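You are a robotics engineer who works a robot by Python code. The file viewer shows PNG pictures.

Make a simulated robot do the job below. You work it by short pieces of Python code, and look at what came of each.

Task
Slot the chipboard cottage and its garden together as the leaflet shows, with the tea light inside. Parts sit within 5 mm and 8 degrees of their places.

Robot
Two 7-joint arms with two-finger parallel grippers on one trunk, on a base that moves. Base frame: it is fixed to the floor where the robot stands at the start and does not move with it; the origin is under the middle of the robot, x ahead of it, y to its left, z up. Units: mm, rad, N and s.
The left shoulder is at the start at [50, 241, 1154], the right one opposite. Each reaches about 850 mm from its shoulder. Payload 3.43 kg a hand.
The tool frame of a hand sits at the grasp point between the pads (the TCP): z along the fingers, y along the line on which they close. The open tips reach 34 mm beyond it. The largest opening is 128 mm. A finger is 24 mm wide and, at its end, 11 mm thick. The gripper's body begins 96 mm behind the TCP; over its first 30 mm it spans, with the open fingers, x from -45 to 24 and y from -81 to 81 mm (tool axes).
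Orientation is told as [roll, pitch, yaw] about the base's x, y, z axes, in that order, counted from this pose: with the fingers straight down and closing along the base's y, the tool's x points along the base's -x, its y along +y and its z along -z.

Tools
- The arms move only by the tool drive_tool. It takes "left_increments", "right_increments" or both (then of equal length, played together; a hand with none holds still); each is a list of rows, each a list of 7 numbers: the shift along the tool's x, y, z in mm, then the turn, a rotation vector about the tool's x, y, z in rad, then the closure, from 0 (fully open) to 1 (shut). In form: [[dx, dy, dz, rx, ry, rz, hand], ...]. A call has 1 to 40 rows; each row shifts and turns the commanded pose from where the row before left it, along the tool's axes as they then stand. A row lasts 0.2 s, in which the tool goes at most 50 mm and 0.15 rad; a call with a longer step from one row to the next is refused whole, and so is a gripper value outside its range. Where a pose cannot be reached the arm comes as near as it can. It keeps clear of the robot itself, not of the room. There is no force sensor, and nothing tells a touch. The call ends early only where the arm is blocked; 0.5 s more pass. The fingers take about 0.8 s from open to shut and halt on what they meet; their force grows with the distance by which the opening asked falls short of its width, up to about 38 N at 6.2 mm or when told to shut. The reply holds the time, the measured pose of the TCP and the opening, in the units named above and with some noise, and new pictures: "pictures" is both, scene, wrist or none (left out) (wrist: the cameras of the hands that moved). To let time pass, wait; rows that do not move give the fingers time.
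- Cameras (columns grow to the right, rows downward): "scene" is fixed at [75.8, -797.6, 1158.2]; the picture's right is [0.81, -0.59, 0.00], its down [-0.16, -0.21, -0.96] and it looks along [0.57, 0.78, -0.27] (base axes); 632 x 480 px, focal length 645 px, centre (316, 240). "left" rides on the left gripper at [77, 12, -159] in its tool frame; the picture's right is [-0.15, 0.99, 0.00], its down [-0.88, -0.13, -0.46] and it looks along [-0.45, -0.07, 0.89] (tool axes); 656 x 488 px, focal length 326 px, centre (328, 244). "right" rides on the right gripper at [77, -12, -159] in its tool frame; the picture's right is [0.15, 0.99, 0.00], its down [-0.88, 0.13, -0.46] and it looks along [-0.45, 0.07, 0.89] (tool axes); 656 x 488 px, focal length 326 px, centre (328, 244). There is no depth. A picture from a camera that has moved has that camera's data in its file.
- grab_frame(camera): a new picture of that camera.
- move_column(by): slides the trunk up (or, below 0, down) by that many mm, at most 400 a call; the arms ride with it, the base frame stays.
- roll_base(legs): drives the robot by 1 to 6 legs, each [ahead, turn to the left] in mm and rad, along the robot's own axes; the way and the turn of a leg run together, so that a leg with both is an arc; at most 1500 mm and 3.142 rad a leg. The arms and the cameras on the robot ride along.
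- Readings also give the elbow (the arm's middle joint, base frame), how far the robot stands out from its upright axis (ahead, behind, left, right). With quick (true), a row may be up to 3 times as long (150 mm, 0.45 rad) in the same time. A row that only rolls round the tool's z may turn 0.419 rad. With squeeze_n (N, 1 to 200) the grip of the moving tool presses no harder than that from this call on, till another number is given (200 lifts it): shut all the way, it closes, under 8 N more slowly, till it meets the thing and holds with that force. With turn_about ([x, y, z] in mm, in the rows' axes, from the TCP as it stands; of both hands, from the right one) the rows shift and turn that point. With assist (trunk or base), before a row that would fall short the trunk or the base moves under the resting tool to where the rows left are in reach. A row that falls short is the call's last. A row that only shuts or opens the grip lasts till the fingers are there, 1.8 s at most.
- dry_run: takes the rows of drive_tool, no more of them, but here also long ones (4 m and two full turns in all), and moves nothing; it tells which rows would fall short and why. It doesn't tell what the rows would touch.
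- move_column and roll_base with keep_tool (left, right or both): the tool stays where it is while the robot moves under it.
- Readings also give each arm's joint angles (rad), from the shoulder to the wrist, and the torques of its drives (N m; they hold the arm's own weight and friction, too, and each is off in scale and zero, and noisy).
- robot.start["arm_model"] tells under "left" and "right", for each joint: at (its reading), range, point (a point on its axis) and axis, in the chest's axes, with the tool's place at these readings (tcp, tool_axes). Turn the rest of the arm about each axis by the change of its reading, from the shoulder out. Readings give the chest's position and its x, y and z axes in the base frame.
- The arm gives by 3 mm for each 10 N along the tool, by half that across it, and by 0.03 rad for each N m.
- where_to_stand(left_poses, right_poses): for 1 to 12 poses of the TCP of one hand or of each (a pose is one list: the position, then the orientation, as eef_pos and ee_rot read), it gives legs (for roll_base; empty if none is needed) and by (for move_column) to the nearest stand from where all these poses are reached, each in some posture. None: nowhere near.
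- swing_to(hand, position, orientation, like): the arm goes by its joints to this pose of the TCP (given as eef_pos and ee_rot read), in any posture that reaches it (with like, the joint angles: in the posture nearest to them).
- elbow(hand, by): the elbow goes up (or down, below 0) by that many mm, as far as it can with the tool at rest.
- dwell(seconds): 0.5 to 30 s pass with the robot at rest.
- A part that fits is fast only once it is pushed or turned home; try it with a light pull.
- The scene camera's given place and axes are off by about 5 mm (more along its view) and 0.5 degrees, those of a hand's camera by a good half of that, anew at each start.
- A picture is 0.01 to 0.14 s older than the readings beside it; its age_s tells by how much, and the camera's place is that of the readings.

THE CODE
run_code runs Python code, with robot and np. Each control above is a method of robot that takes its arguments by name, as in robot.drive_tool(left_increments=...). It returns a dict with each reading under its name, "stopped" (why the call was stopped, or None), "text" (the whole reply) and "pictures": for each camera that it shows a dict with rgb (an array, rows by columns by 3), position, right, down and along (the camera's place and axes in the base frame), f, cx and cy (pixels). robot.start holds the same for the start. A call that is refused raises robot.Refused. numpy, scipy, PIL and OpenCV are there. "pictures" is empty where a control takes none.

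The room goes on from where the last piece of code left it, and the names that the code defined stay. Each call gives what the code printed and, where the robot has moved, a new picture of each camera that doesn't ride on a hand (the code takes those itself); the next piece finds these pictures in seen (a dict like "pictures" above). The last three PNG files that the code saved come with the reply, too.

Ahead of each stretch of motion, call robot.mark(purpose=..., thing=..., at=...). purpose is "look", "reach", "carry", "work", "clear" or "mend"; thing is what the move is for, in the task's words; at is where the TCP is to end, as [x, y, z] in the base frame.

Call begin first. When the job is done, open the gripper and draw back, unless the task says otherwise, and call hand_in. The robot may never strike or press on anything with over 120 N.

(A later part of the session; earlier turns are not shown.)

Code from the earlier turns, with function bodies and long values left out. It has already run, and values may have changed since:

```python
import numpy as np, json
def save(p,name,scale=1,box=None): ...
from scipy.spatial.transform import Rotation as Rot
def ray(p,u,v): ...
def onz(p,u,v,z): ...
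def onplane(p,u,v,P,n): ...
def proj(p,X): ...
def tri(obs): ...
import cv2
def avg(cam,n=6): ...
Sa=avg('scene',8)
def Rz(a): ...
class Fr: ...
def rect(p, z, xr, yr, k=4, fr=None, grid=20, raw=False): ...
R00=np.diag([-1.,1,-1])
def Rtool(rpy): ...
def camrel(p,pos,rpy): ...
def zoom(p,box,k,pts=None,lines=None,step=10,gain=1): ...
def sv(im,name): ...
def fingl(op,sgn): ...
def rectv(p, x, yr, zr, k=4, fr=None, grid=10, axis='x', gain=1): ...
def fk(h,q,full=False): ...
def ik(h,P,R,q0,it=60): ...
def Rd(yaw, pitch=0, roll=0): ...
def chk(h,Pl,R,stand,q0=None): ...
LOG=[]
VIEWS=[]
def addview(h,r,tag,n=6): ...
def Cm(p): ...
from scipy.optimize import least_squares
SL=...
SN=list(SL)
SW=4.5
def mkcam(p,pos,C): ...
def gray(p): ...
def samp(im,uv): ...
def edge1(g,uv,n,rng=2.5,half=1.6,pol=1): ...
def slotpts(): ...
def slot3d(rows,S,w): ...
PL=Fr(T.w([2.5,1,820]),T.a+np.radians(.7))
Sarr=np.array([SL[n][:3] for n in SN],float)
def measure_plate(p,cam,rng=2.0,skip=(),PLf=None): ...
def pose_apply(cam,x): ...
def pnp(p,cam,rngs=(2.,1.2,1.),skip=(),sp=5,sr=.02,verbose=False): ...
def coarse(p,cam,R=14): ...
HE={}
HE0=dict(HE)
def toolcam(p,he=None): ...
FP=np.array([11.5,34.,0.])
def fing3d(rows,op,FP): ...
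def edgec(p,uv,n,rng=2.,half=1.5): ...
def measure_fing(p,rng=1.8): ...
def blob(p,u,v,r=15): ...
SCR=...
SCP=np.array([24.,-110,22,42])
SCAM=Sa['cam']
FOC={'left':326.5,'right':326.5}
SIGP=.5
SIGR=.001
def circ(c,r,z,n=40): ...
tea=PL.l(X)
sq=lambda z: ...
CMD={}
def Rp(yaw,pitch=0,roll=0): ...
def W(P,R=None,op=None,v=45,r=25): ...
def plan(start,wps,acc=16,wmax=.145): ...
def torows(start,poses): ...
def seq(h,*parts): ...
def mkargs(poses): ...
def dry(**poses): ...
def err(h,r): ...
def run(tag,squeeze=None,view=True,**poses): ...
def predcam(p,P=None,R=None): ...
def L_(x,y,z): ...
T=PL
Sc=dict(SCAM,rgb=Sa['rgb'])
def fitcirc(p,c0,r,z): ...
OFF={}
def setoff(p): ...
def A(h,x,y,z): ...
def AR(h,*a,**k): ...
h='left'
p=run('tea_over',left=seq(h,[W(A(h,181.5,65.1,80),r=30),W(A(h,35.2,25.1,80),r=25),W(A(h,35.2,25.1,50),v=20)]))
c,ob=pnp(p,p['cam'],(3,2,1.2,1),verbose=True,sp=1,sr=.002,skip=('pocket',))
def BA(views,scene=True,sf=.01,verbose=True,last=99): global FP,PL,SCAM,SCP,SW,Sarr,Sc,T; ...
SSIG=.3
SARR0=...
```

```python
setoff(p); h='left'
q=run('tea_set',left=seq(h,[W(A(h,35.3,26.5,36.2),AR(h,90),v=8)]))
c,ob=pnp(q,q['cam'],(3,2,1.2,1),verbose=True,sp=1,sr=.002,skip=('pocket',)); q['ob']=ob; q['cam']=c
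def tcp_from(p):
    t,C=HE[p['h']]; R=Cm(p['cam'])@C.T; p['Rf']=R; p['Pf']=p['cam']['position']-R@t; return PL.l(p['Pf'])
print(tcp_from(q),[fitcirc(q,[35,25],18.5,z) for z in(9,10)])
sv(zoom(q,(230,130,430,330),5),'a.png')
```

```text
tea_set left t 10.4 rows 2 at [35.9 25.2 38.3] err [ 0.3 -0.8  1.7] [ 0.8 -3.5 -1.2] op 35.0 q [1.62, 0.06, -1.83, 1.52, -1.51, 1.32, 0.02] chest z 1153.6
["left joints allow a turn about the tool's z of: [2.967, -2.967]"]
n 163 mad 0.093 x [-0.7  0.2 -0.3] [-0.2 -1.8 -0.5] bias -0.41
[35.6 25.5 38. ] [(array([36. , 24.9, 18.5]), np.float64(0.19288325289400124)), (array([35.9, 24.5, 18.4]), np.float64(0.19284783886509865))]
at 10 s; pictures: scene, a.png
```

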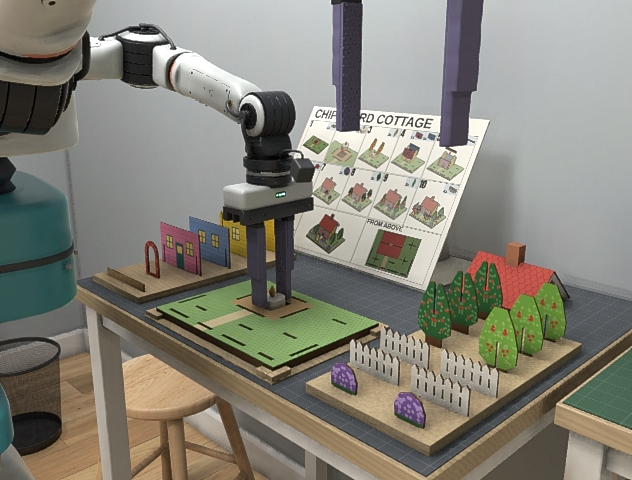

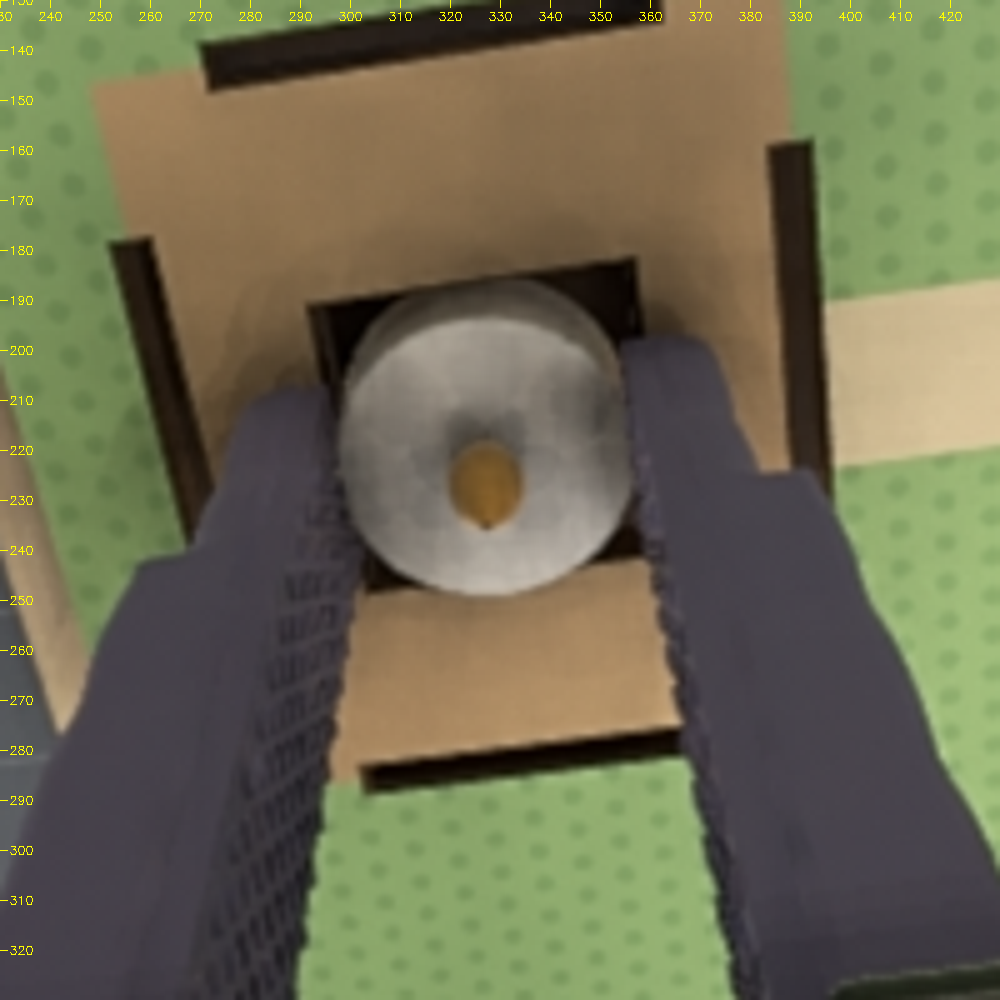

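```python
robot.mark(purpose='clear',thing='tea light',at=L_(35,25,85).tolist())
ps=seq(h,48,[W(A(h,35.3,26.5,95),r=30),W(A(h,120,190,175),op=34,r=60),W(A(h,155,265,175),r=14),W(A(h,155,265,158),v=15)])
print([np.round(PL.l(x[0])).tolist() for x in ps])
# marks: the first rows let go, the rest reach
run('tea_rel',view=False,left=ps[:1])
robot.mark(purpose='reach',thing='gable wall',at=L_(155,265,96).tolist())
p=run('g1_pre',left=ps[1:])
sv(zoom(p,(0,0,656,488),2,step=50),'a.png'); sv(zoom(p,(250,80,410,300),5),'b.png')
```

```text
[[36.0, 26.0, 37.0], [36.0, 26.0, 48.0], [36.0, 27.0, 75.0], [46.0, 47.0, 105.0], [64.0, 81.0, 122.0], [82.0, 116.0, 139.0], [100.0, 151.0, 156.0], [118.0, 186.0, 170.0], [136.0, 224.0, 175.0], [149.0, 251.0, 175.0], [155.0, 264.0, 168.0], [155.0, 265.0, 158.0]]
tea_rel left t 11.2 rows 1 at [35.8 25.2 36.3] err [ 0.2 -0.9 -0.3] [ 0.8 -3.5 -1.2] op 47.9 q [1.62, 0.06, -1.83, 1.52, -1.52, 1.31, 0.02] chest z 1153.5
["left joints allow a turn about the tool's z of: [2.967, -2.967]"]
g1_pre left t 13.8 rows 11 at [156.9 263.8 158.8] err [ 1.6 -0.8  0.4] [ 0.8 -1.5 -2.2] op 34.9 q [1.79, 0.7, -1.72, 1.59, -1.4, 1.56, -0.56] chest z 1156.2
["left joints allow a turn about the tool's z of: [2.443, -3.665]"]
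at 14 s; pictures: scene, a.png, b.png
```

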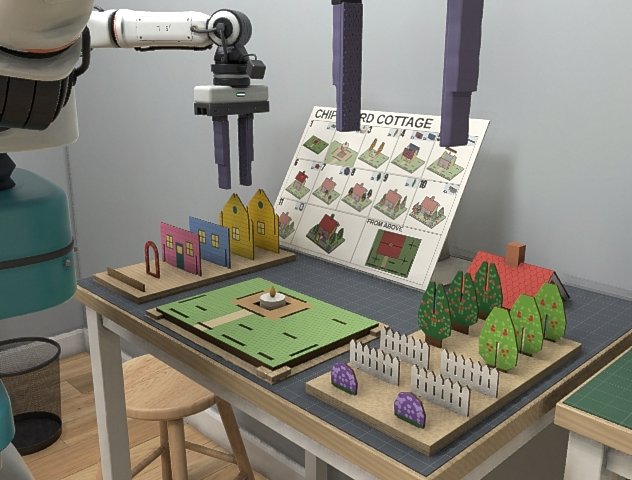

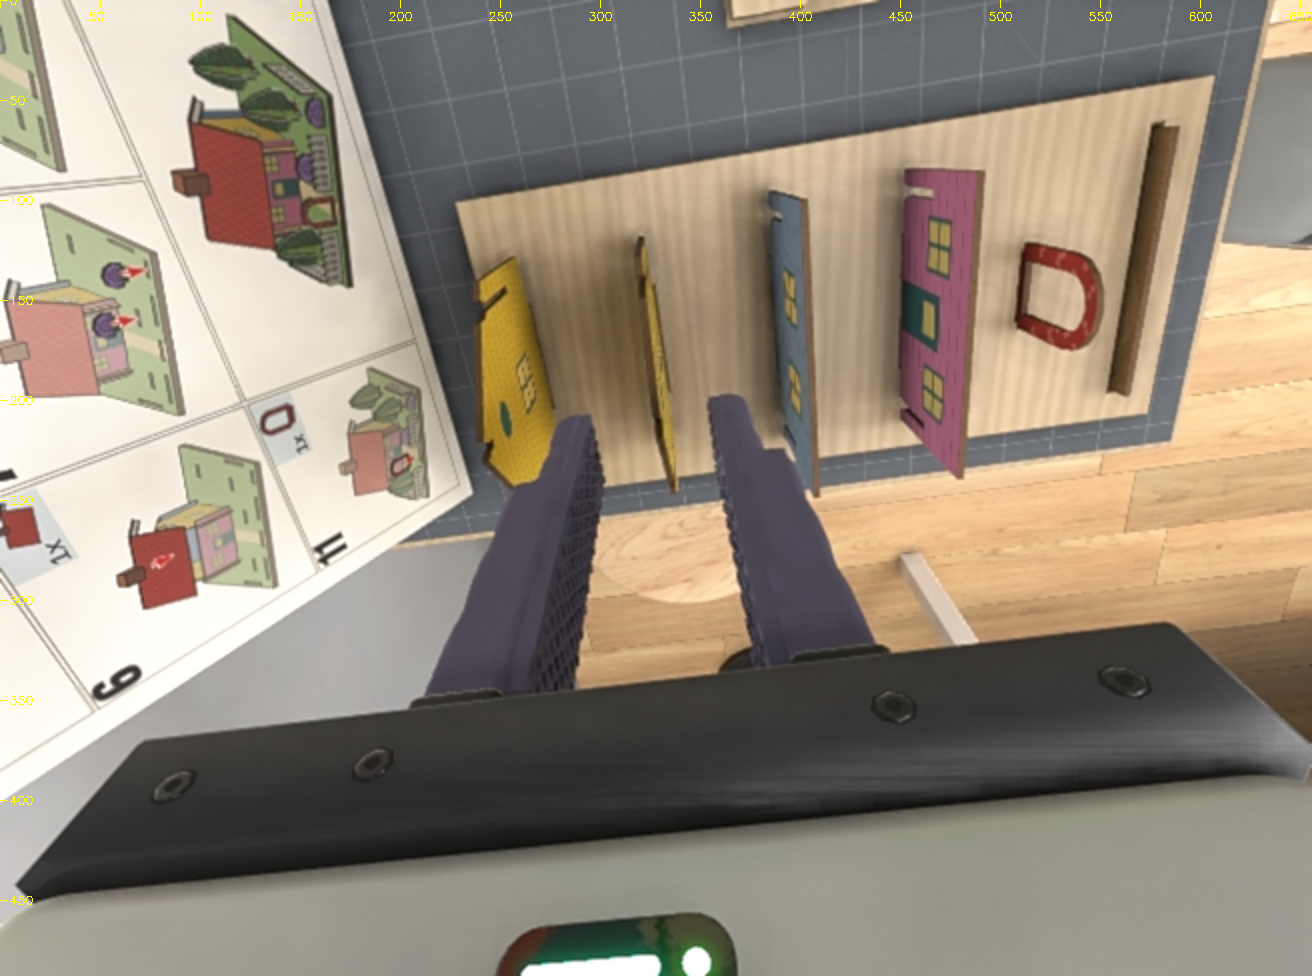

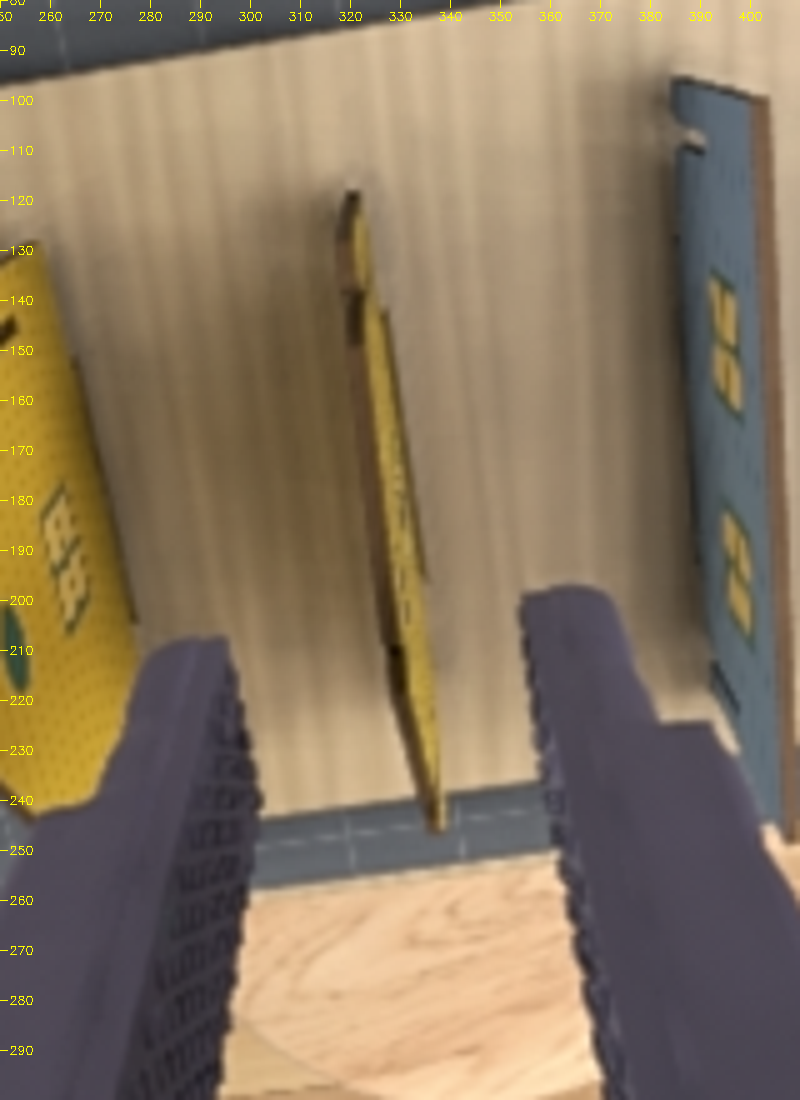

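```python
VIEWS[6]['ob']=measure_plate(VIEWS[6],VIEWS[6]['cam'],1.,skip=('pocket',))
p['fo']=measure_fing(p,1.5)
BA(VIEWS,last=3)
Sa['cam']=Sc
def segs_meas(p,cam,segs,step=6,rng=2.,minc=8):
    """segs: list of (A,B) in plate coords. returns index, t, measured uv, normal"""
    I=[];Tt=[]
    for i,(a,b) in enumerate(segs):
        L=np.linalg.norm(np.subtract(b,a)); k=max(1,int(L/step)); I+=[i]*k; Tt+=list((np.arange(k)+.5)/k)
    I=np.array(I);Tt=np.array(Tt); S=np.array(segs,float); X=S[I,0]+(S[I,1]-S[I,0])*Tt[:,None]; D=S[I,1]-S[I,0]; D/=np.linalg.norm(D,axis=1)[:,None]
    uv=proj(cam,PL.w(X)); d=proj(cam,PL.w(X+D*.5))-uv; d/=np.linalg.norm(d,axis=1)[:,None]+1e-12; n=np.stack([-d[:,1],d[:,0]],1)
    H,Wd=p['rgb'].shape[:2]; ok=(uv[:,0]>5)&(uv[:,0]<Wd-5)&(uv[:,1]>5)&(uv[:,1]<H-5)&((PL.w(X)-cam['position'])@cam['along']>40)
    if p['h']!='scene': ok&=~handmask(p)[np.clip(uv[:,1].astype(int),0,H-1),np.clip(uv[:,0].astype(int),0,Wd-1)]
    I,Tt,uv,n=I[ok],Tt[ok],uv[ok],n[ok]
    if len(I)==0: return I,Tt,uv,n
    off,c=edgec(p,uv,n,rng); ok=(c>minc)&(np.abs(off)<rng)
    return I[ok],Tt[ok],(uv+n*off[:,None])[ok],n[ok]
def handmask(p):
    if 'hm' in p: return p['hm']
    c=toolcam(p); m=np.zeros((488,656),np.uint8); o=p['op']/2
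    def box(xr,yr,zr):
        X=np.array([[x,y,z] for x in xr for y in yr for z in zr],float); cv2.fillConvexPoly(m,cv2.convexHull(proj(c,X).astype(np.int32)),1)
    for s in(-1,1): box((-12,12),(s*o,s*(o+11)),(-96,34)); box((-12,12),(s*o,s*(o+19)),(-96,3))
    box((-20,24),(-75,75),(-125,-96)); m[420:]=1
    p['hm']=cv2.dilate(m,np.ones((7,7),np.uint8))>0; return p['hm']
def rectsegs(x): return [((x[0],x[2],x[4]),(x[1],x[2],x[4])),((x[1],x[2],x[4]),(x[1],x[3],x[4])),((x[1],x[3],x[4]),(x[0],x[3],x[4])),((x[0],x[3],x[4]),(x[0],x[2],x[4]))]
def segpts(segs,I,Tt): S=np.array(segs,float); return S[I,0]+(S[I,1]-S[I,0])*Tt[:,None]
def fitmodel(fn,x0,views,sig,rngs=(3,1.5,1),step=6,minc=8):
    x=np.array(x0,float)
    for rng in rngs:
        obs=[segs_meas(v,v['cam'],fn(x),step,rng,minc) for v in views]
        f=lambda x:np.r_[np.concatenate([((proj(v['cam'],PL.w(segpts(fn(x),o[0],o[1])))-o[2])*o[3]).sum(1) for v,o in zip(views,obs) if len(o[0])])/.3,(x-x0)/sig]
        s=least_squares(f,x,loss='cauchy'); x=s.x
    return x,[(len(o[0]),round(float(np.median(np.abs(((proj(v['cam'],PL.w(segpts(fn(x),o[0],o[1])))-o[2])*o[3]).sum(1)))),2)) for v,o in zip(views,obs) if len(o[0])]
with np.printoptions(precision=2):
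    RKL,e=fitmodel(rectsegs,[-90,235,190,340,-1.5],VIEWS[:4]+[Sa],5); print(RKL,e)
    RKR,e=fitmodel(rectsegs,[-90,235,-350,-180,-1.5],VIEWS[:4]+[Sa],5); print(RKR,e)
sv(rect(p['cam'],RKL[4],(-110,250),(170,360),3),'a.png'); sv(np.hstack([rect(VIEWS[i]['cam'],RKR[4],(-110,250),(-370,-160),3) for i in(1,3)]),'b.png')
```

```text
plate [505.28 -74.91 813.74] 8.29 sd [0.26 0.25 0.76] w 5.91 fp [11.66 34.    0.5 ] scr [  22.66 -104.19   29.37   53.6 ]
left [  79.19   11.46 -156.41] [-4.1   1.99 -0.75] 326.5 sd [0.28 0.14 0.72] [0.59 0.65 0.89]
right [  78.3   -11.49 -165.45] [0.08 3.21 0.78] 326.5 sd [0.3  0.16 0.76] [0.73 0.96 0.92]
l tea_over [0.33 0.94 0.04] [-0.02  1.28  1.09] [-0.45  0.  ] [(168, 0.11)]
l tea_set [-0.24  0.17 -0.26] [-0.14 -0.75 -0.28] [-0.42  0.  ] [(163, 0.09)]
l g1_pre [0. 0. 0.] [0. 0. 0.] [0.   0.12] [(54, 0.35)]
[-90.17 235.2  189.69 339.95  -3.08] [(72, 0.06), (54, 0.1), (120, 0.09), (61, 0.1), (129, 0.12)]
[ -90.47  234.04 -349.76 -179.73   -2.94] [(44, 0.18), (91, 0.1), (82, 0.2), (131, 0.24), (133, 0.16)]
at 14 s; pictures: a.png, b.png
```

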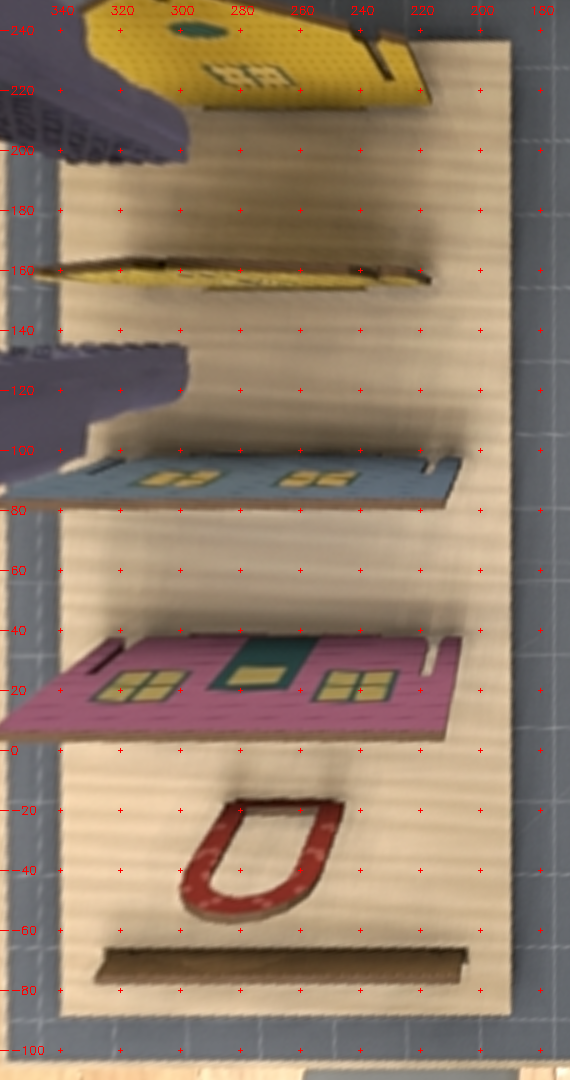

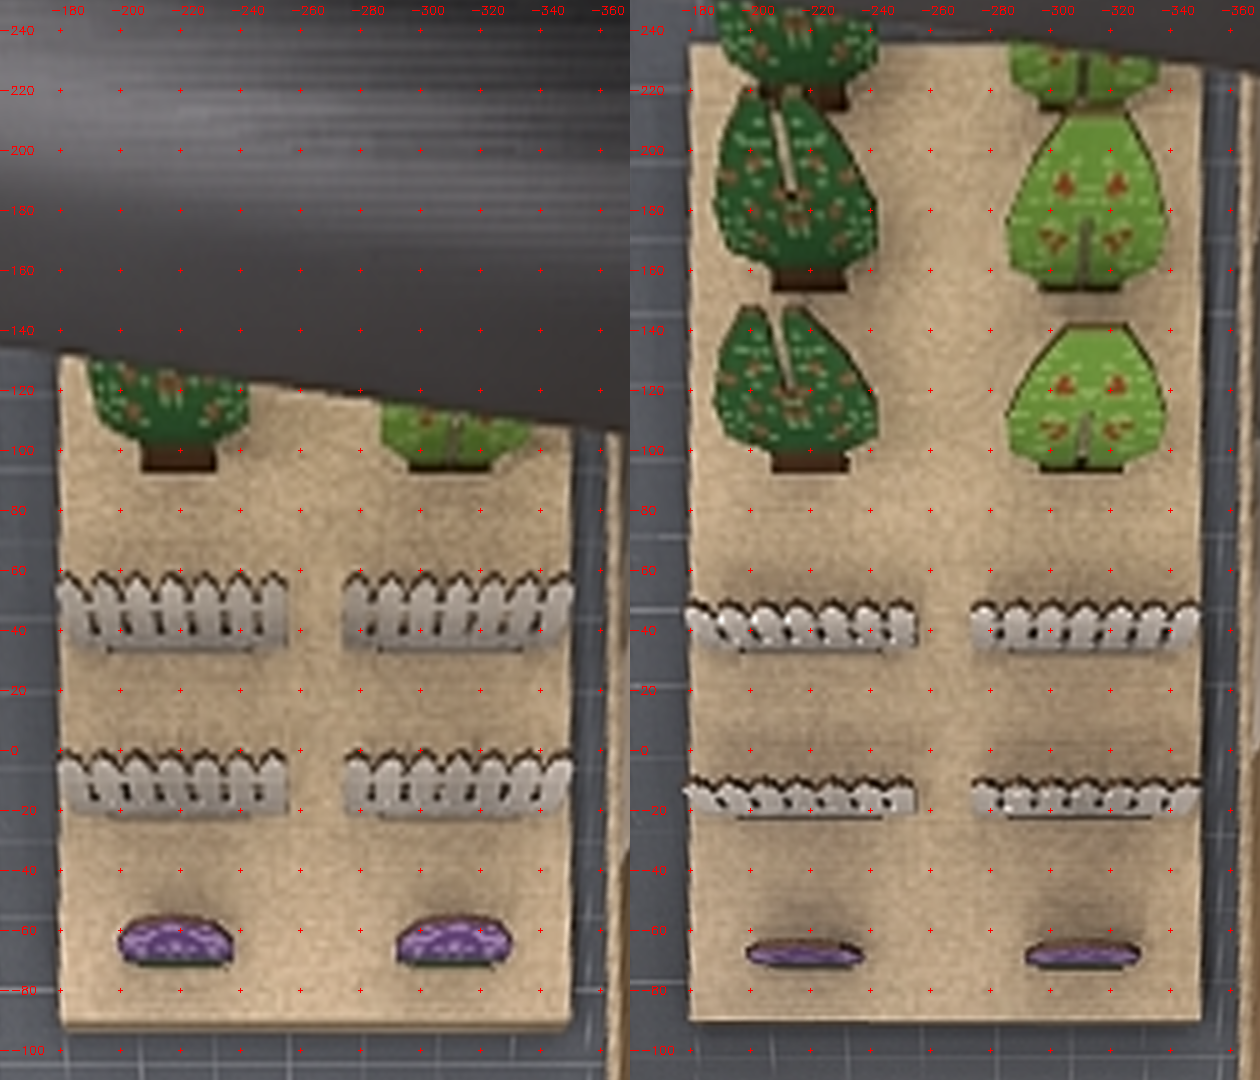

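```python
RKL=np.array([-90,235,190,340,-3.]);RKR=np.array([-90,235,-350,-180,-3.])
RSEG=rectsegs(RKL)+rectsegs(RKR)
DONE=['pocket']
def locate(p,extra=None,verbose=True,racks=True,rngs=(3,1.8,1.2),sp=.8,sr=.0012):
    t,C=HE[p['h']]; R0_=Rtool(p['rpy']); x=np.zeros(7); x[6]={'left':-.44,'right':-.2}[p['h']]; b0=x[6]
    cam=lambda x:predcam(p,p['P']+x[:3],Rot.from_rotvec(x[3:6]).as_matrix()@R0_)
    segs=(RSEG if racks else [])+(extra or []); hm=handmask(p)
    for rng in rngs:
        c=cam(x); rows,m,n=measure_plate(p,c,rng,DONE)
        if len(rows):
            ok=~hm[np.clip(m[:,1].astype(int),0,487),np.clip(m[:,0].astype(int),0,655)]; rows,m,n=rows[ok],m[ok],n[ok]
        X=PL.w(slot3d(rows,Sarr,SW)[0]) if len(rows) else np.zeros((0,3))
        if segs: I,Tt,m2,n2=segs_meas(p,c,segs,6,rng,12); X2=PL.w(segpts(segs,I,Tt)) if len(I) else np.zeros((0,3))
        else: X2=np.zeros((0,3));m2=n2=np.zeros((0,2))
        def f(x):
            c=cam(x); return np.r_[(((proj(c,X)-m)*n).sum(1)+x[6])/.25,((proj(c,X2)-m2)*n2).sum(1)/.5]
        for it in range(8):
            r0=f(x); J=np.stack([(f(x+np.eye(7)[j]*1e-5)-r0)/1e-5 for j in range(7)],1); w=1/(1+(r0/(1.2 if it>1 else 4))**2)
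            Pm=np.diag(1/np.array([sp]*3+[sr]*3+[.1])**2); Hh=J.T@(J*w[:,None])+Pm
            x=x-np.linalg.solve(Hh,J.T@(w*r0)+Pm@(x-np.r_[np.zeros(6),b0]))
    r0=f(x); p['cam']=cam(x); p['Pf']=p['P']+x[:3]; p['Rf']=Rot.from_rotvec(x[3:6]).as_matrix()@R0_; p['ob']=(rows,m,n) if len(rows)>10 else None
    if verbose:
        with np.printoptions(precision=2): print(' loc',p['tag'],PL.l(p['Pf']),'tilt',tilt(p['Rf']),'d',x[:3],x[3:6]*1e3,'n',len(X),len(X2),'mad',np.round(np.median(np.abs(r0[:len(X)]))*.25,2) if len(X) else None,np.round(np.median(np.abs(r0[len(X):]))*.5,2) if len(X2) else None,'sd',np.sqrt(np.diag(np.linalg.inv(Hh)))[:3])
    if 'cmd' in p: setoff(p)
    return PL.l(p['Pf'])
def tilt(R):
    "mrad about the plate's x and y, and the yaw in degrees"
    M=Rz(-PL.a)@R@R00.T; yw=np.arctan2(M[1,0],M[0,0]); v=Rot.from_matrix(M@Rz(-yw)).as_rotvec(); return np.array([v[0]*1e3,v[1]*1e3,np.degrees(yw)])
p=VIEWS[-1]; locate(p)
a=np.hstack([rectv(p['cam'],36.5,(195,335),(-10,120),5),rectv(p['cam'],213.5,(195,335),(-10,120),5)])
b=np.hstack([rectv(VIEWS[1]['cam'],153.5,(195,335),(-10,120),5),rectv(Sc,213.5,(195,335),(-10,120),5)])
sv(np.vstack([a,b]),'a.png')
a=np.hstack([rectv(p['cam'],-18.5,(230,300),(-10,70),5),rectv(p['cam'],-68.5,(195,335),(-10,70),5),rectv(Sc,-21.5,(230,300),(-10,70),5)])
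b=np.hstack([rectv(Sc,-71.5,(195,335),(-10,70),5),rectv(Sc,33.5,(195,335),(-10,70),5)])
sv(np.vstack([a,b]),'b.png')
```

```text
loc g1_pre [155.76 264.06 158.84] tilt [-1.49 -2.97 89.88] d [-1.07  0.06  0.19] [-0.63  0.95 -0.62] n 0 121 mad None 0.07 sd [0.26 0.19 0.21]
at 14 s; pictures: a.png, b.png
```

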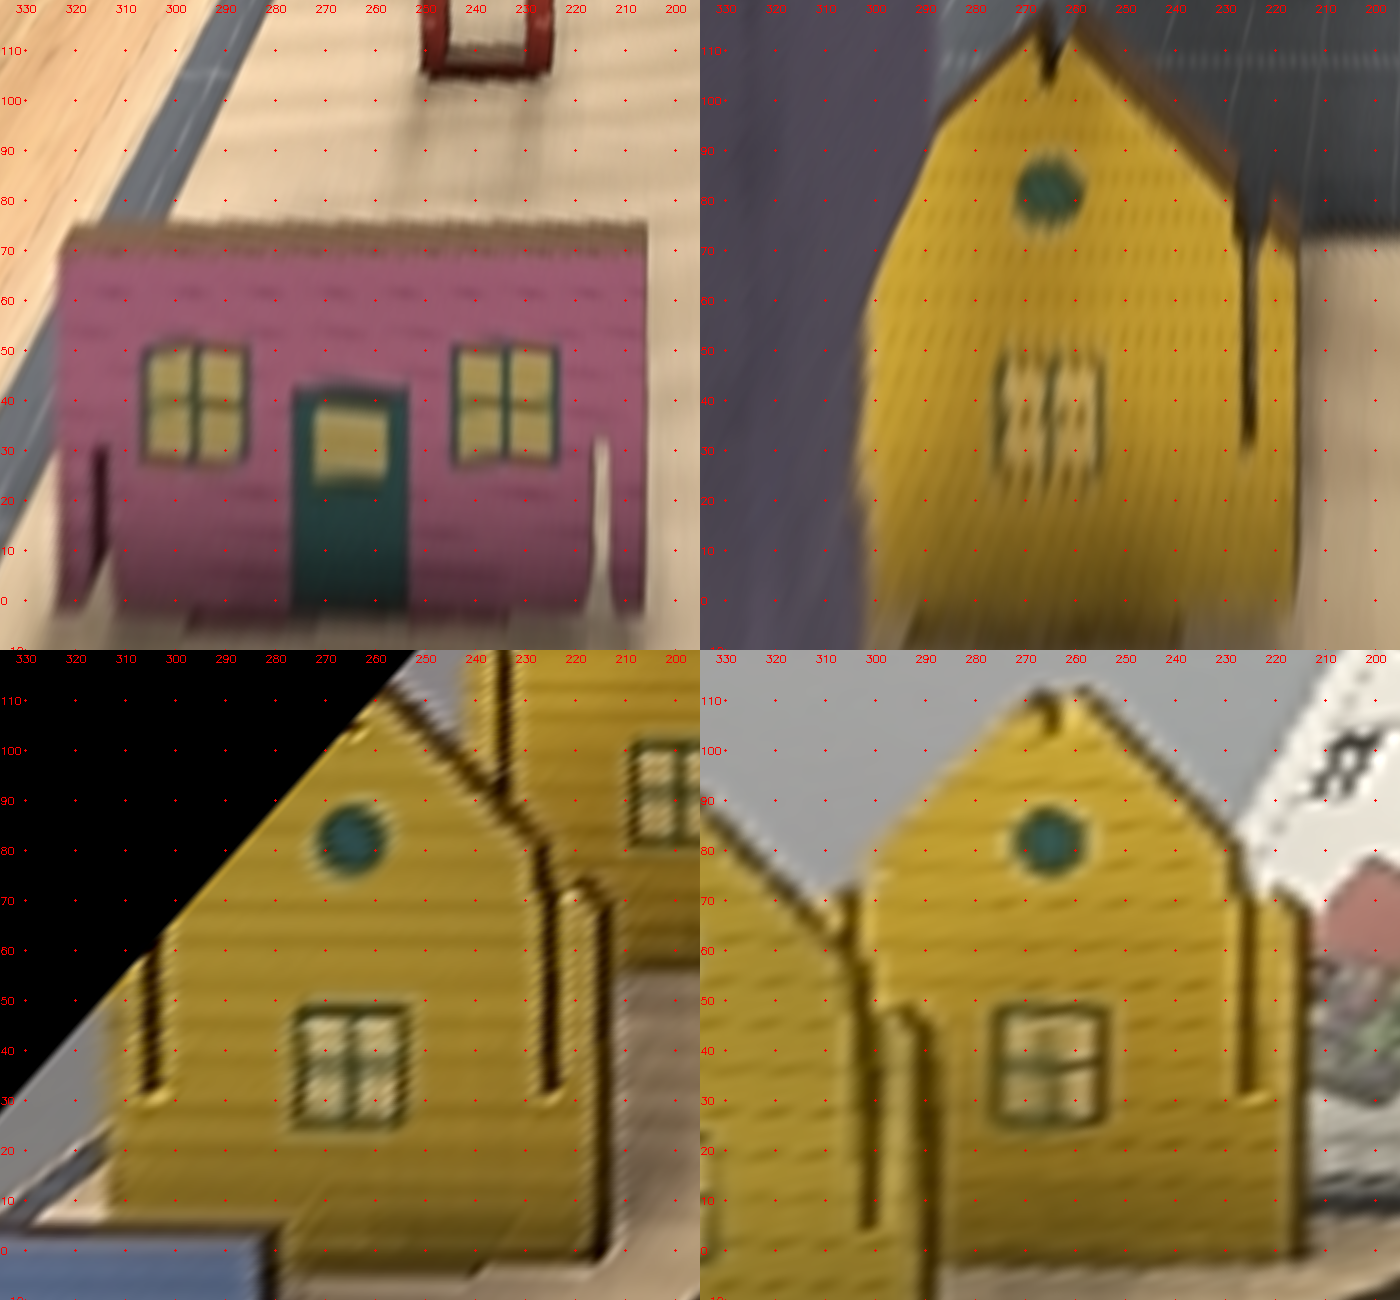

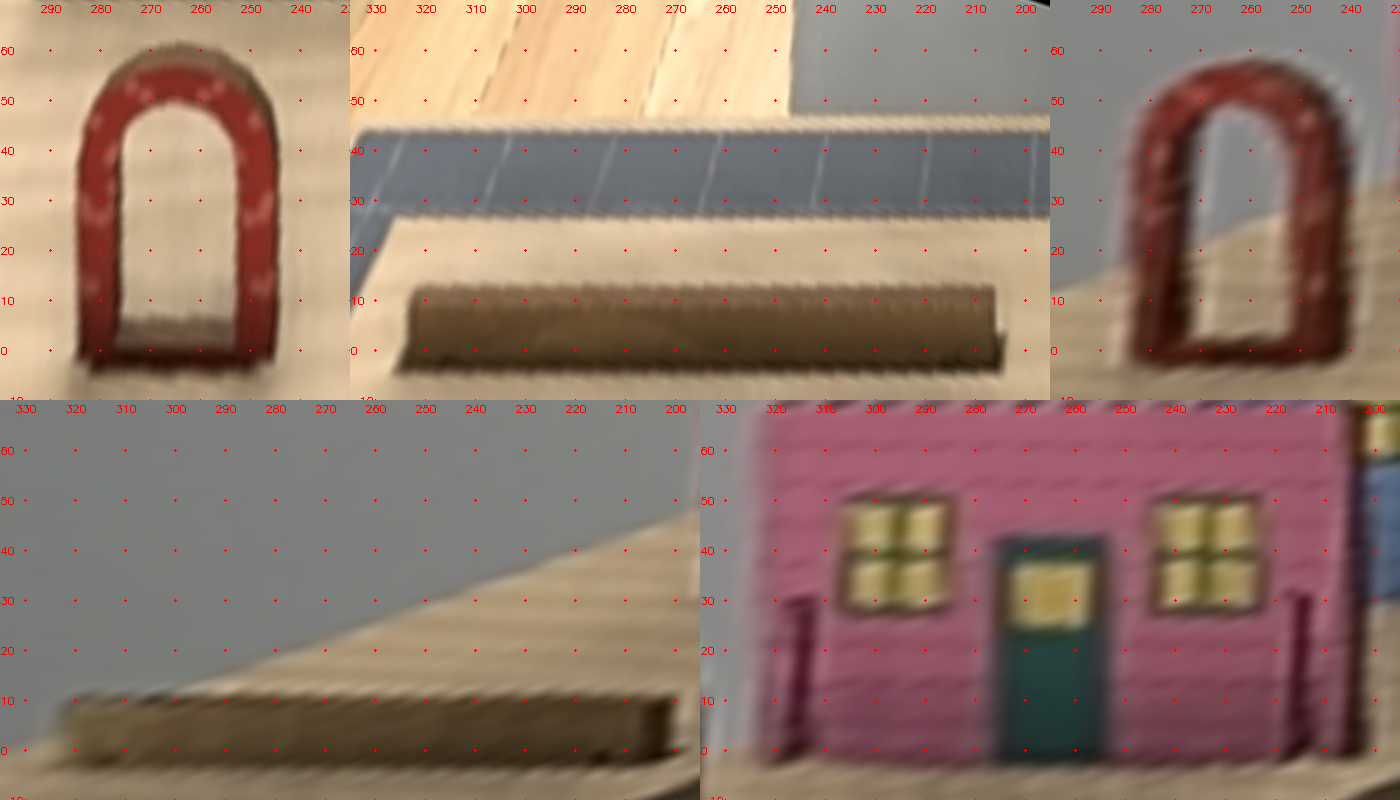

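```python
def sym(half): 
    h_=np.array(half,float); return np.vstack([h_,h_[::-1]*[-1,1]])
# outlines: u along the part, z from the shoulder (the edge that rests on the plate)
OUT=dict(
 gable=sym([(25,-8),(25,0),(49,0),(49,69.5),(43.5,75),(41.8,70),(41.8,33.5),(38.2,33.5),(38.2,73),(36.5,82),(3.5,115),(1.8,110),(1.8,106)]),
 wall=sym([(30,-8),(30,0),(46.5,0),(48.2,6),(48.2,34),(51.8,34),(51.8,6),(53.5,0),(59,0),(59,72.5)]),
 beam=sym([(59,0),(59,20)]),
 arch=sym([(15,-8),(15,0),(20,0),(20,40),(18.5,47.6),(14.1,54.1),(7.6,58.5),(0.01,60)]))
TH=3.
def part3(name,o,ux,uz=(0,0,1),th=None):
    "two face outlines in plate coords; o: origin, ux: along, uz: up"
    ux=np.array(ux,float);uz=np.array(uz,float);n=np.cross(ux,uz); q=OUT[name]; q=np.vstack([q,q[:1]])
    return [np.array(o)+q[:,:1]*ux+q[:,1:]*uz+s*n*(th or TH)/2 for s in(-1,1)]
def ov(p,polys,box,k,name=None,gain=1.3):
    c=p['cam']; im=np.hstack([zoom(p,box,k,gain=gain),zoom(p,box,k,lines=[proj(c,PL.w(q)) for q in polys],gain=gain)])
    if name: sv(im,name)
    return im
ov(p,part3('gable',(155,265,-2.5),(0,1,0)),(300,105,355,255),8,'a.png')
ov(p,part3('wall',(95,265,-2.5),(0,1,0))+part3('wall',(35,265,-2.5),(0,1,0)),(375,75,500,255),6,'b.png')
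```

```text
at 14 s; pictures: a.png, b.png
```

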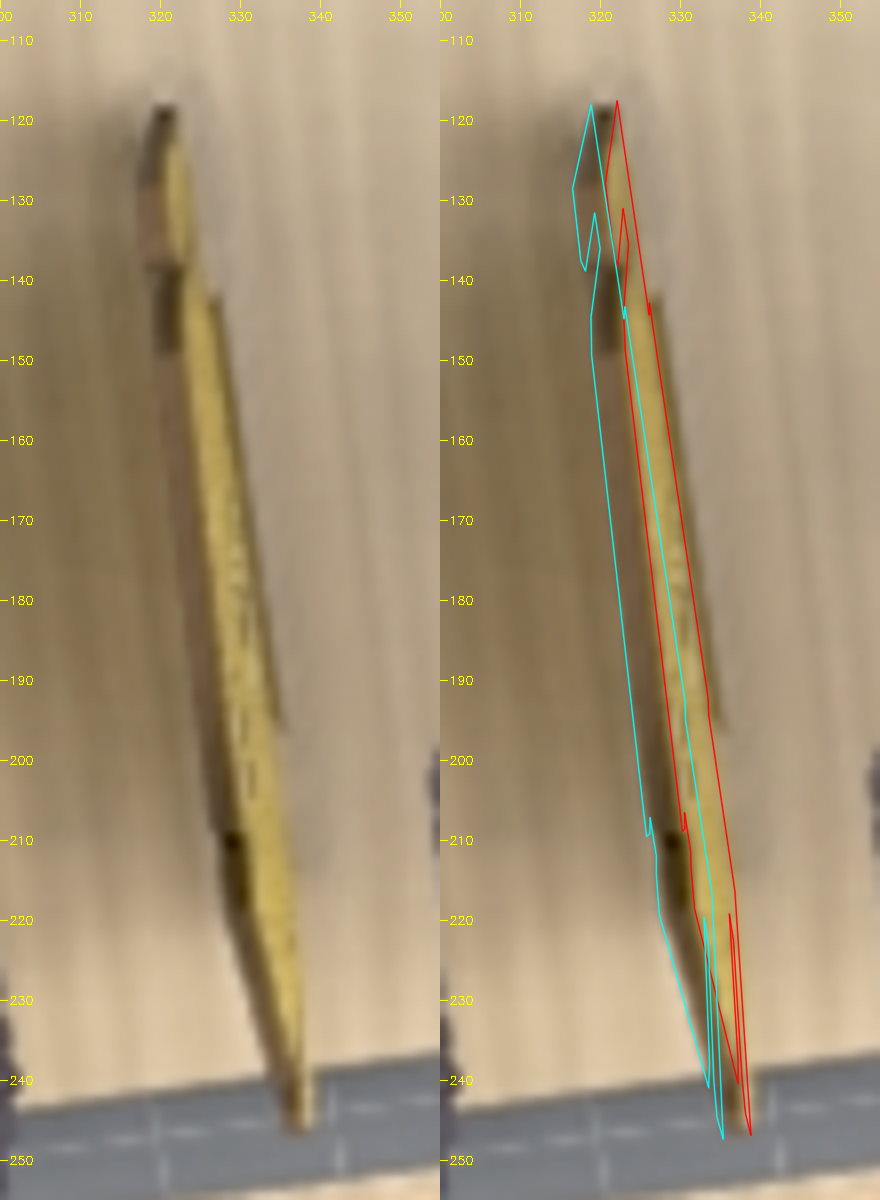

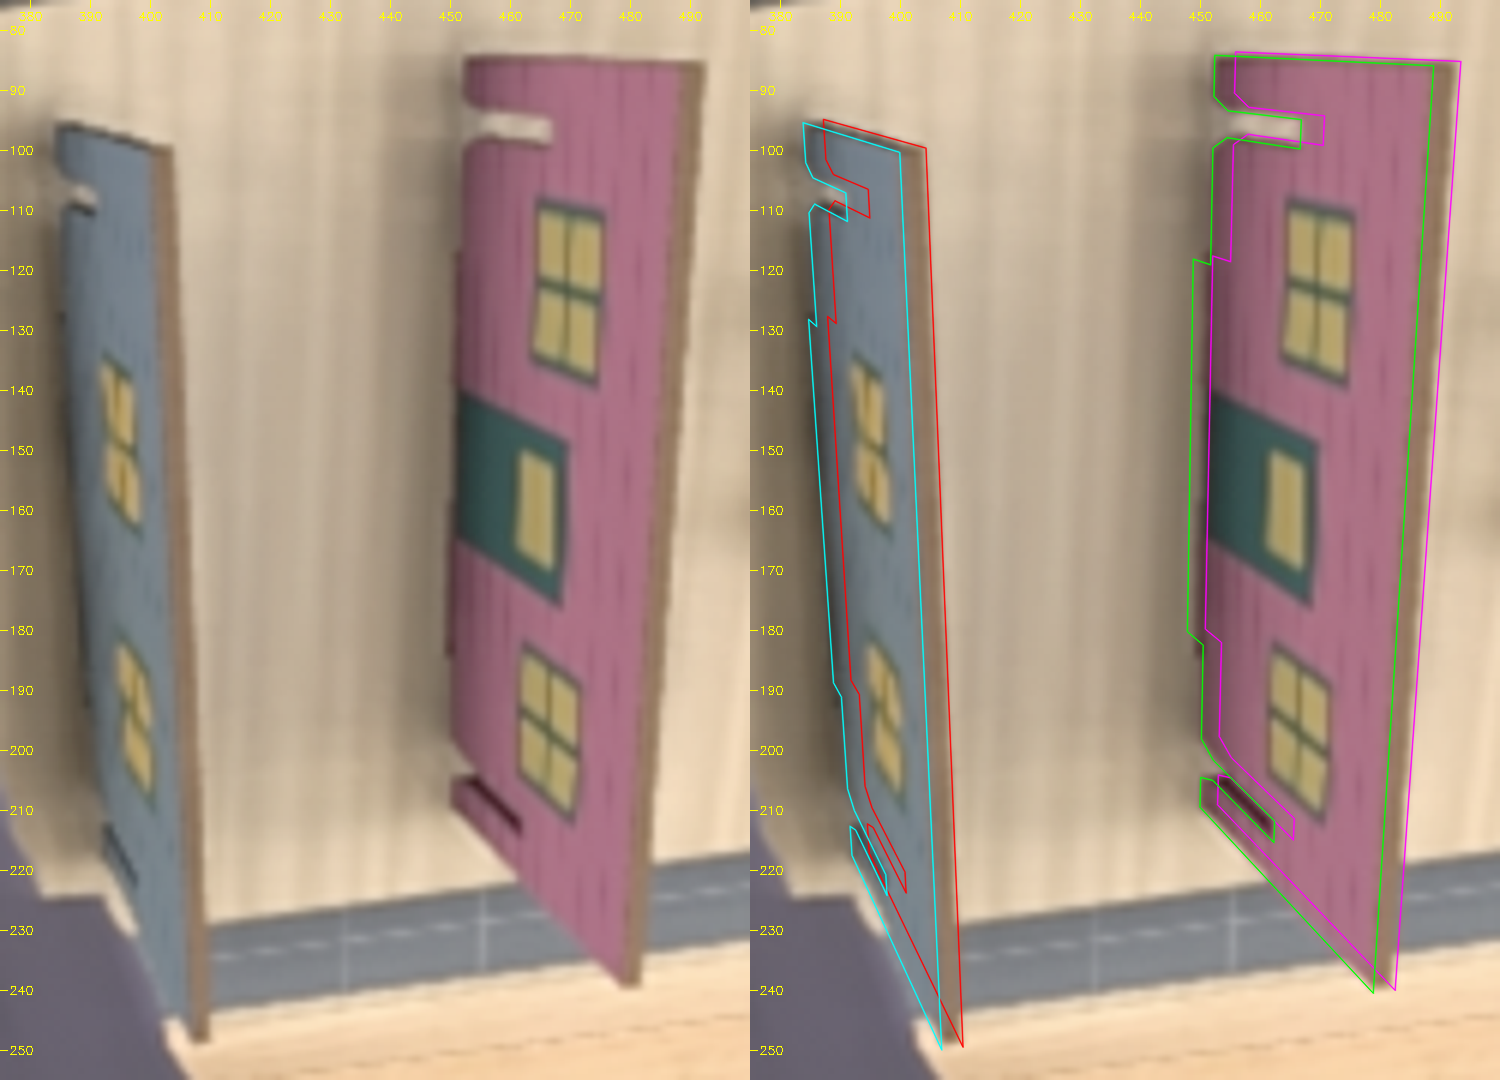

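```python
p=run('g1_grip',squeeze=200,left=seq(h,[W(A(h,155,265,96),AR(h,90),24,v=28)],0))
locate(p); print(LOG[-1]['left_joint torques'])
ov(p,part3('gable',(155,265,-2.5),(0,1,0)),(280,85,375,255),7,'a.png')
```

```text
g1_grip left t 15.7 rows 5 at [155.9 263.9  96.9] err [ 1.4 -1.7  1.4] [ 1.3 -0.5 -0.3] op 2.6 q [1.7, 0.7, -1.78, 1.61, -1.48, 1.44, -0.53] chest z 1157.0
["left joints allow a turn about the tool's z of: [2.443, -3.491]"]
 loc g1_grip [154.86 264.12  95.44] tilt [ 0.8  -0.36 90.26] d [-1.07  0.09 -1.42] [-0.14 -0.39  2.07] n 0 100 mad None 0.08 sd [0.21 0.12 0.19]
[13.44, -0.39, 6.29, -0.5, -0.02, -0.14, -0.11]
at 16 s; pictures: scene, a.png
```

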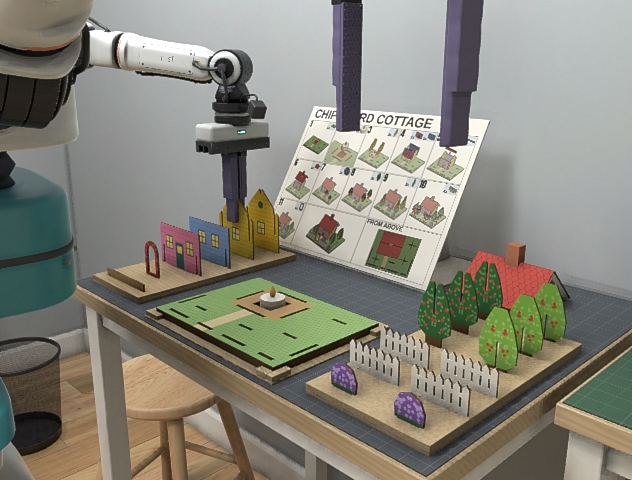

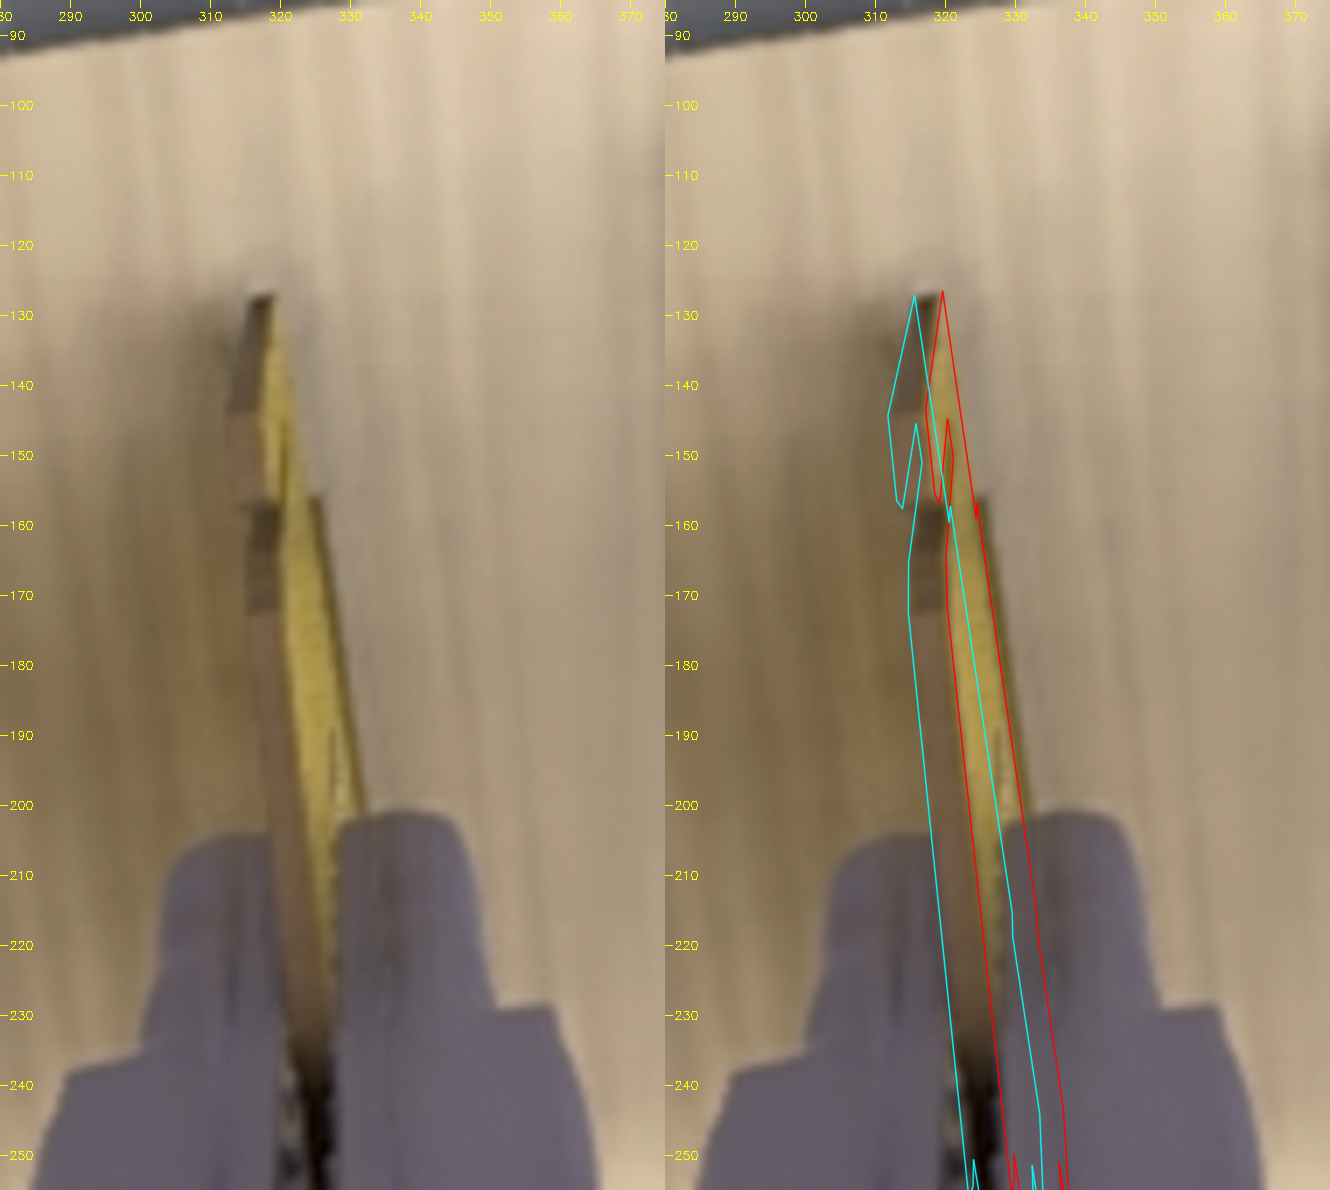

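```python
HOLD={}
def hold(p,name,o,ux):
    R=Rz(-PL.a)@p['Rf']; t=R.T@(np.array(o,float)-PL.l(p['Pf'])); uz=R.T@[0,0,1.]; print(' in hand',np.round(t,2),np.round(uz*1e3,1))
    t[1]=0; uz[1]=0; uz/=np.linalg.norm(uz); u=np.array([-uz[2],0,uz[0]])
    HOLD[p['h']]=dict(name=name,t=t,u=u,uz=uz)
def held(p):
    H=HOLD[p['h']]; R=Rz(-PL.a)@p['Rf']; return PL.l(p['Pf'])+R@H['t'],R@H['u'],R@H['uz']
def heldpoly(p): return part3(HOLD[p['h']]['name'],*held(p))
def place(h,o,yaw,**k):
    "commanded TCP pose that puts the held part's origin at o, upright"
    H=HOLD[h]; n=np.cross(H['uz'],H['u']); M=np.stack([H['u'],-n,-H['uz']],1)  # part axes, as tool-like axes, in the tool frame
    if np.linalg.det(M)<0: M[:,1]*=-1
    R=Rp(yaw)@M.T; return W(PL.w(o)-R@H['t']+OFF[h][0],OFF[h][1]@R,**k)
def noR(w): w=dict(w); w['R']=None; return w
TH=2.7
hold(p,'gable',(155,265,-2.5),(0,1,0))
robot.mark(purpose='carry',thing='gable wall',at=L_(35,-25,98).tolist())
c0=CMD[h][0]
ps=seq(h,[W(c0+[0,0,14],v=9,r=0),W(c0+[0,0,55],r=30),W(A(h,153,190,153),CMD[h][1],r=30),place(h,(35,-25,58),180,r=22),noR(place(h,(35,-25,12),180,v=22))])
print([np.round(PL.l(x[0])).tolist() for x in ps]); dry(left=ps)
```

```text
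in hand [-0.8 -0.1 97.9] [   -0.8    -0.4 -1000. ]
[[154.0, 266.0, 104.0], [154.0, 266.0, 113.0], [154.0, 265.0, 135.0], [154.0, 237.0, 151.0], [149.0, 193.0, 153.0], [142.0, 173.0, 153.0], [132.0, 153.0, 154.0], [121.0, 134.0, 154.0], [111.0, 114.0, 154.0], [100.0, 95.0, 154.0], [90.0, 76.0, 155.0], [79.0, 56.0, 155.0], [68.0, 37.0, 155.0], [58.0, 18.0, 155.0], [47.0, -2.0, 156.0], [40.0, -16.0, 153.0], [36.0, -23.0, 141.0], [35.0, -24.0, 120.0], [35.0, -24.0, 110.0]]
{'left': 19} every row is in reach
at 16 s; pictures: scene
```

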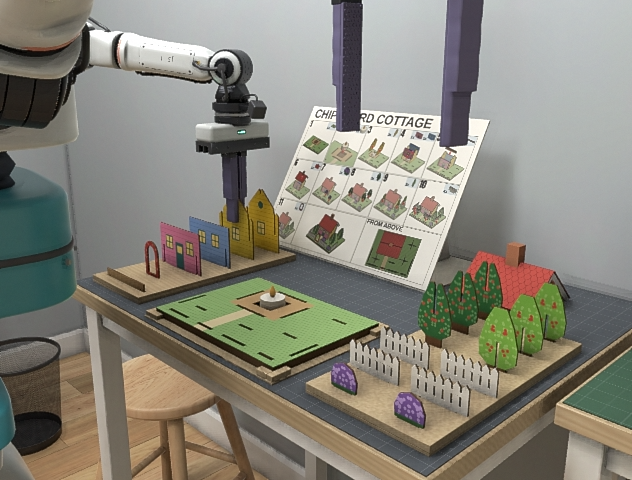

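```python
p=run('g1_over',left=ps); locate(p); print(held(p))
def scene(n=4):
    s=avg('scene',n); s['h']='scene'; s['cam']=dict(SCAM,rgb=s['rgb']); return s
S=scene()
def slotpoly(nm):
    x,y,L=Sarr[SN.index(nm)]; hx,hy=(L/2,SW/2) if SL[nm][3]==0 else (SW/2,L/2); return np.array([[x-hx,y-hy,0],[x+hx,y-hy,0],[x+hx,y+hy,0],[x-hx,y+hy,0],[x-hx,y-hy,0]])
ov(p,heldpoly(p)+[slotpoly('gabR')],(280,95,375,255),7,'a.png')
ov(S,heldpoly(p),(255,215,345,335),8,'b.png')
```

```text
g1_over left t 20.0 rows 19 at [ 35.7 -25.1 111.5] err [ 0.2 -1.6  1.5] [-1.9  0.4 -1.4] op 2.6 q [1.79, -0.1, -1.82, 1.34, -1.29, 1.37, 1.52] chest z 1153.6
["left joints allow a turn about the tool's z of: [4.538, -1.571]"]
 loc g1_over [ 36.21 -24.09 110.14] tilt [ -2.66   1.02 179.82] d [ 0.39  1.08 -1.31] [ 0.48 -0.93 -0.07] n 160 129 mad 0.11 0.13 sd [0.07 0.08 0.06]
(array([ 35.3, -24.4,  12.2]), array([ 1., -0., -0.]), array([0., 0., 1.]))
at 20 s; pictures: scene, a.png, b.png
```

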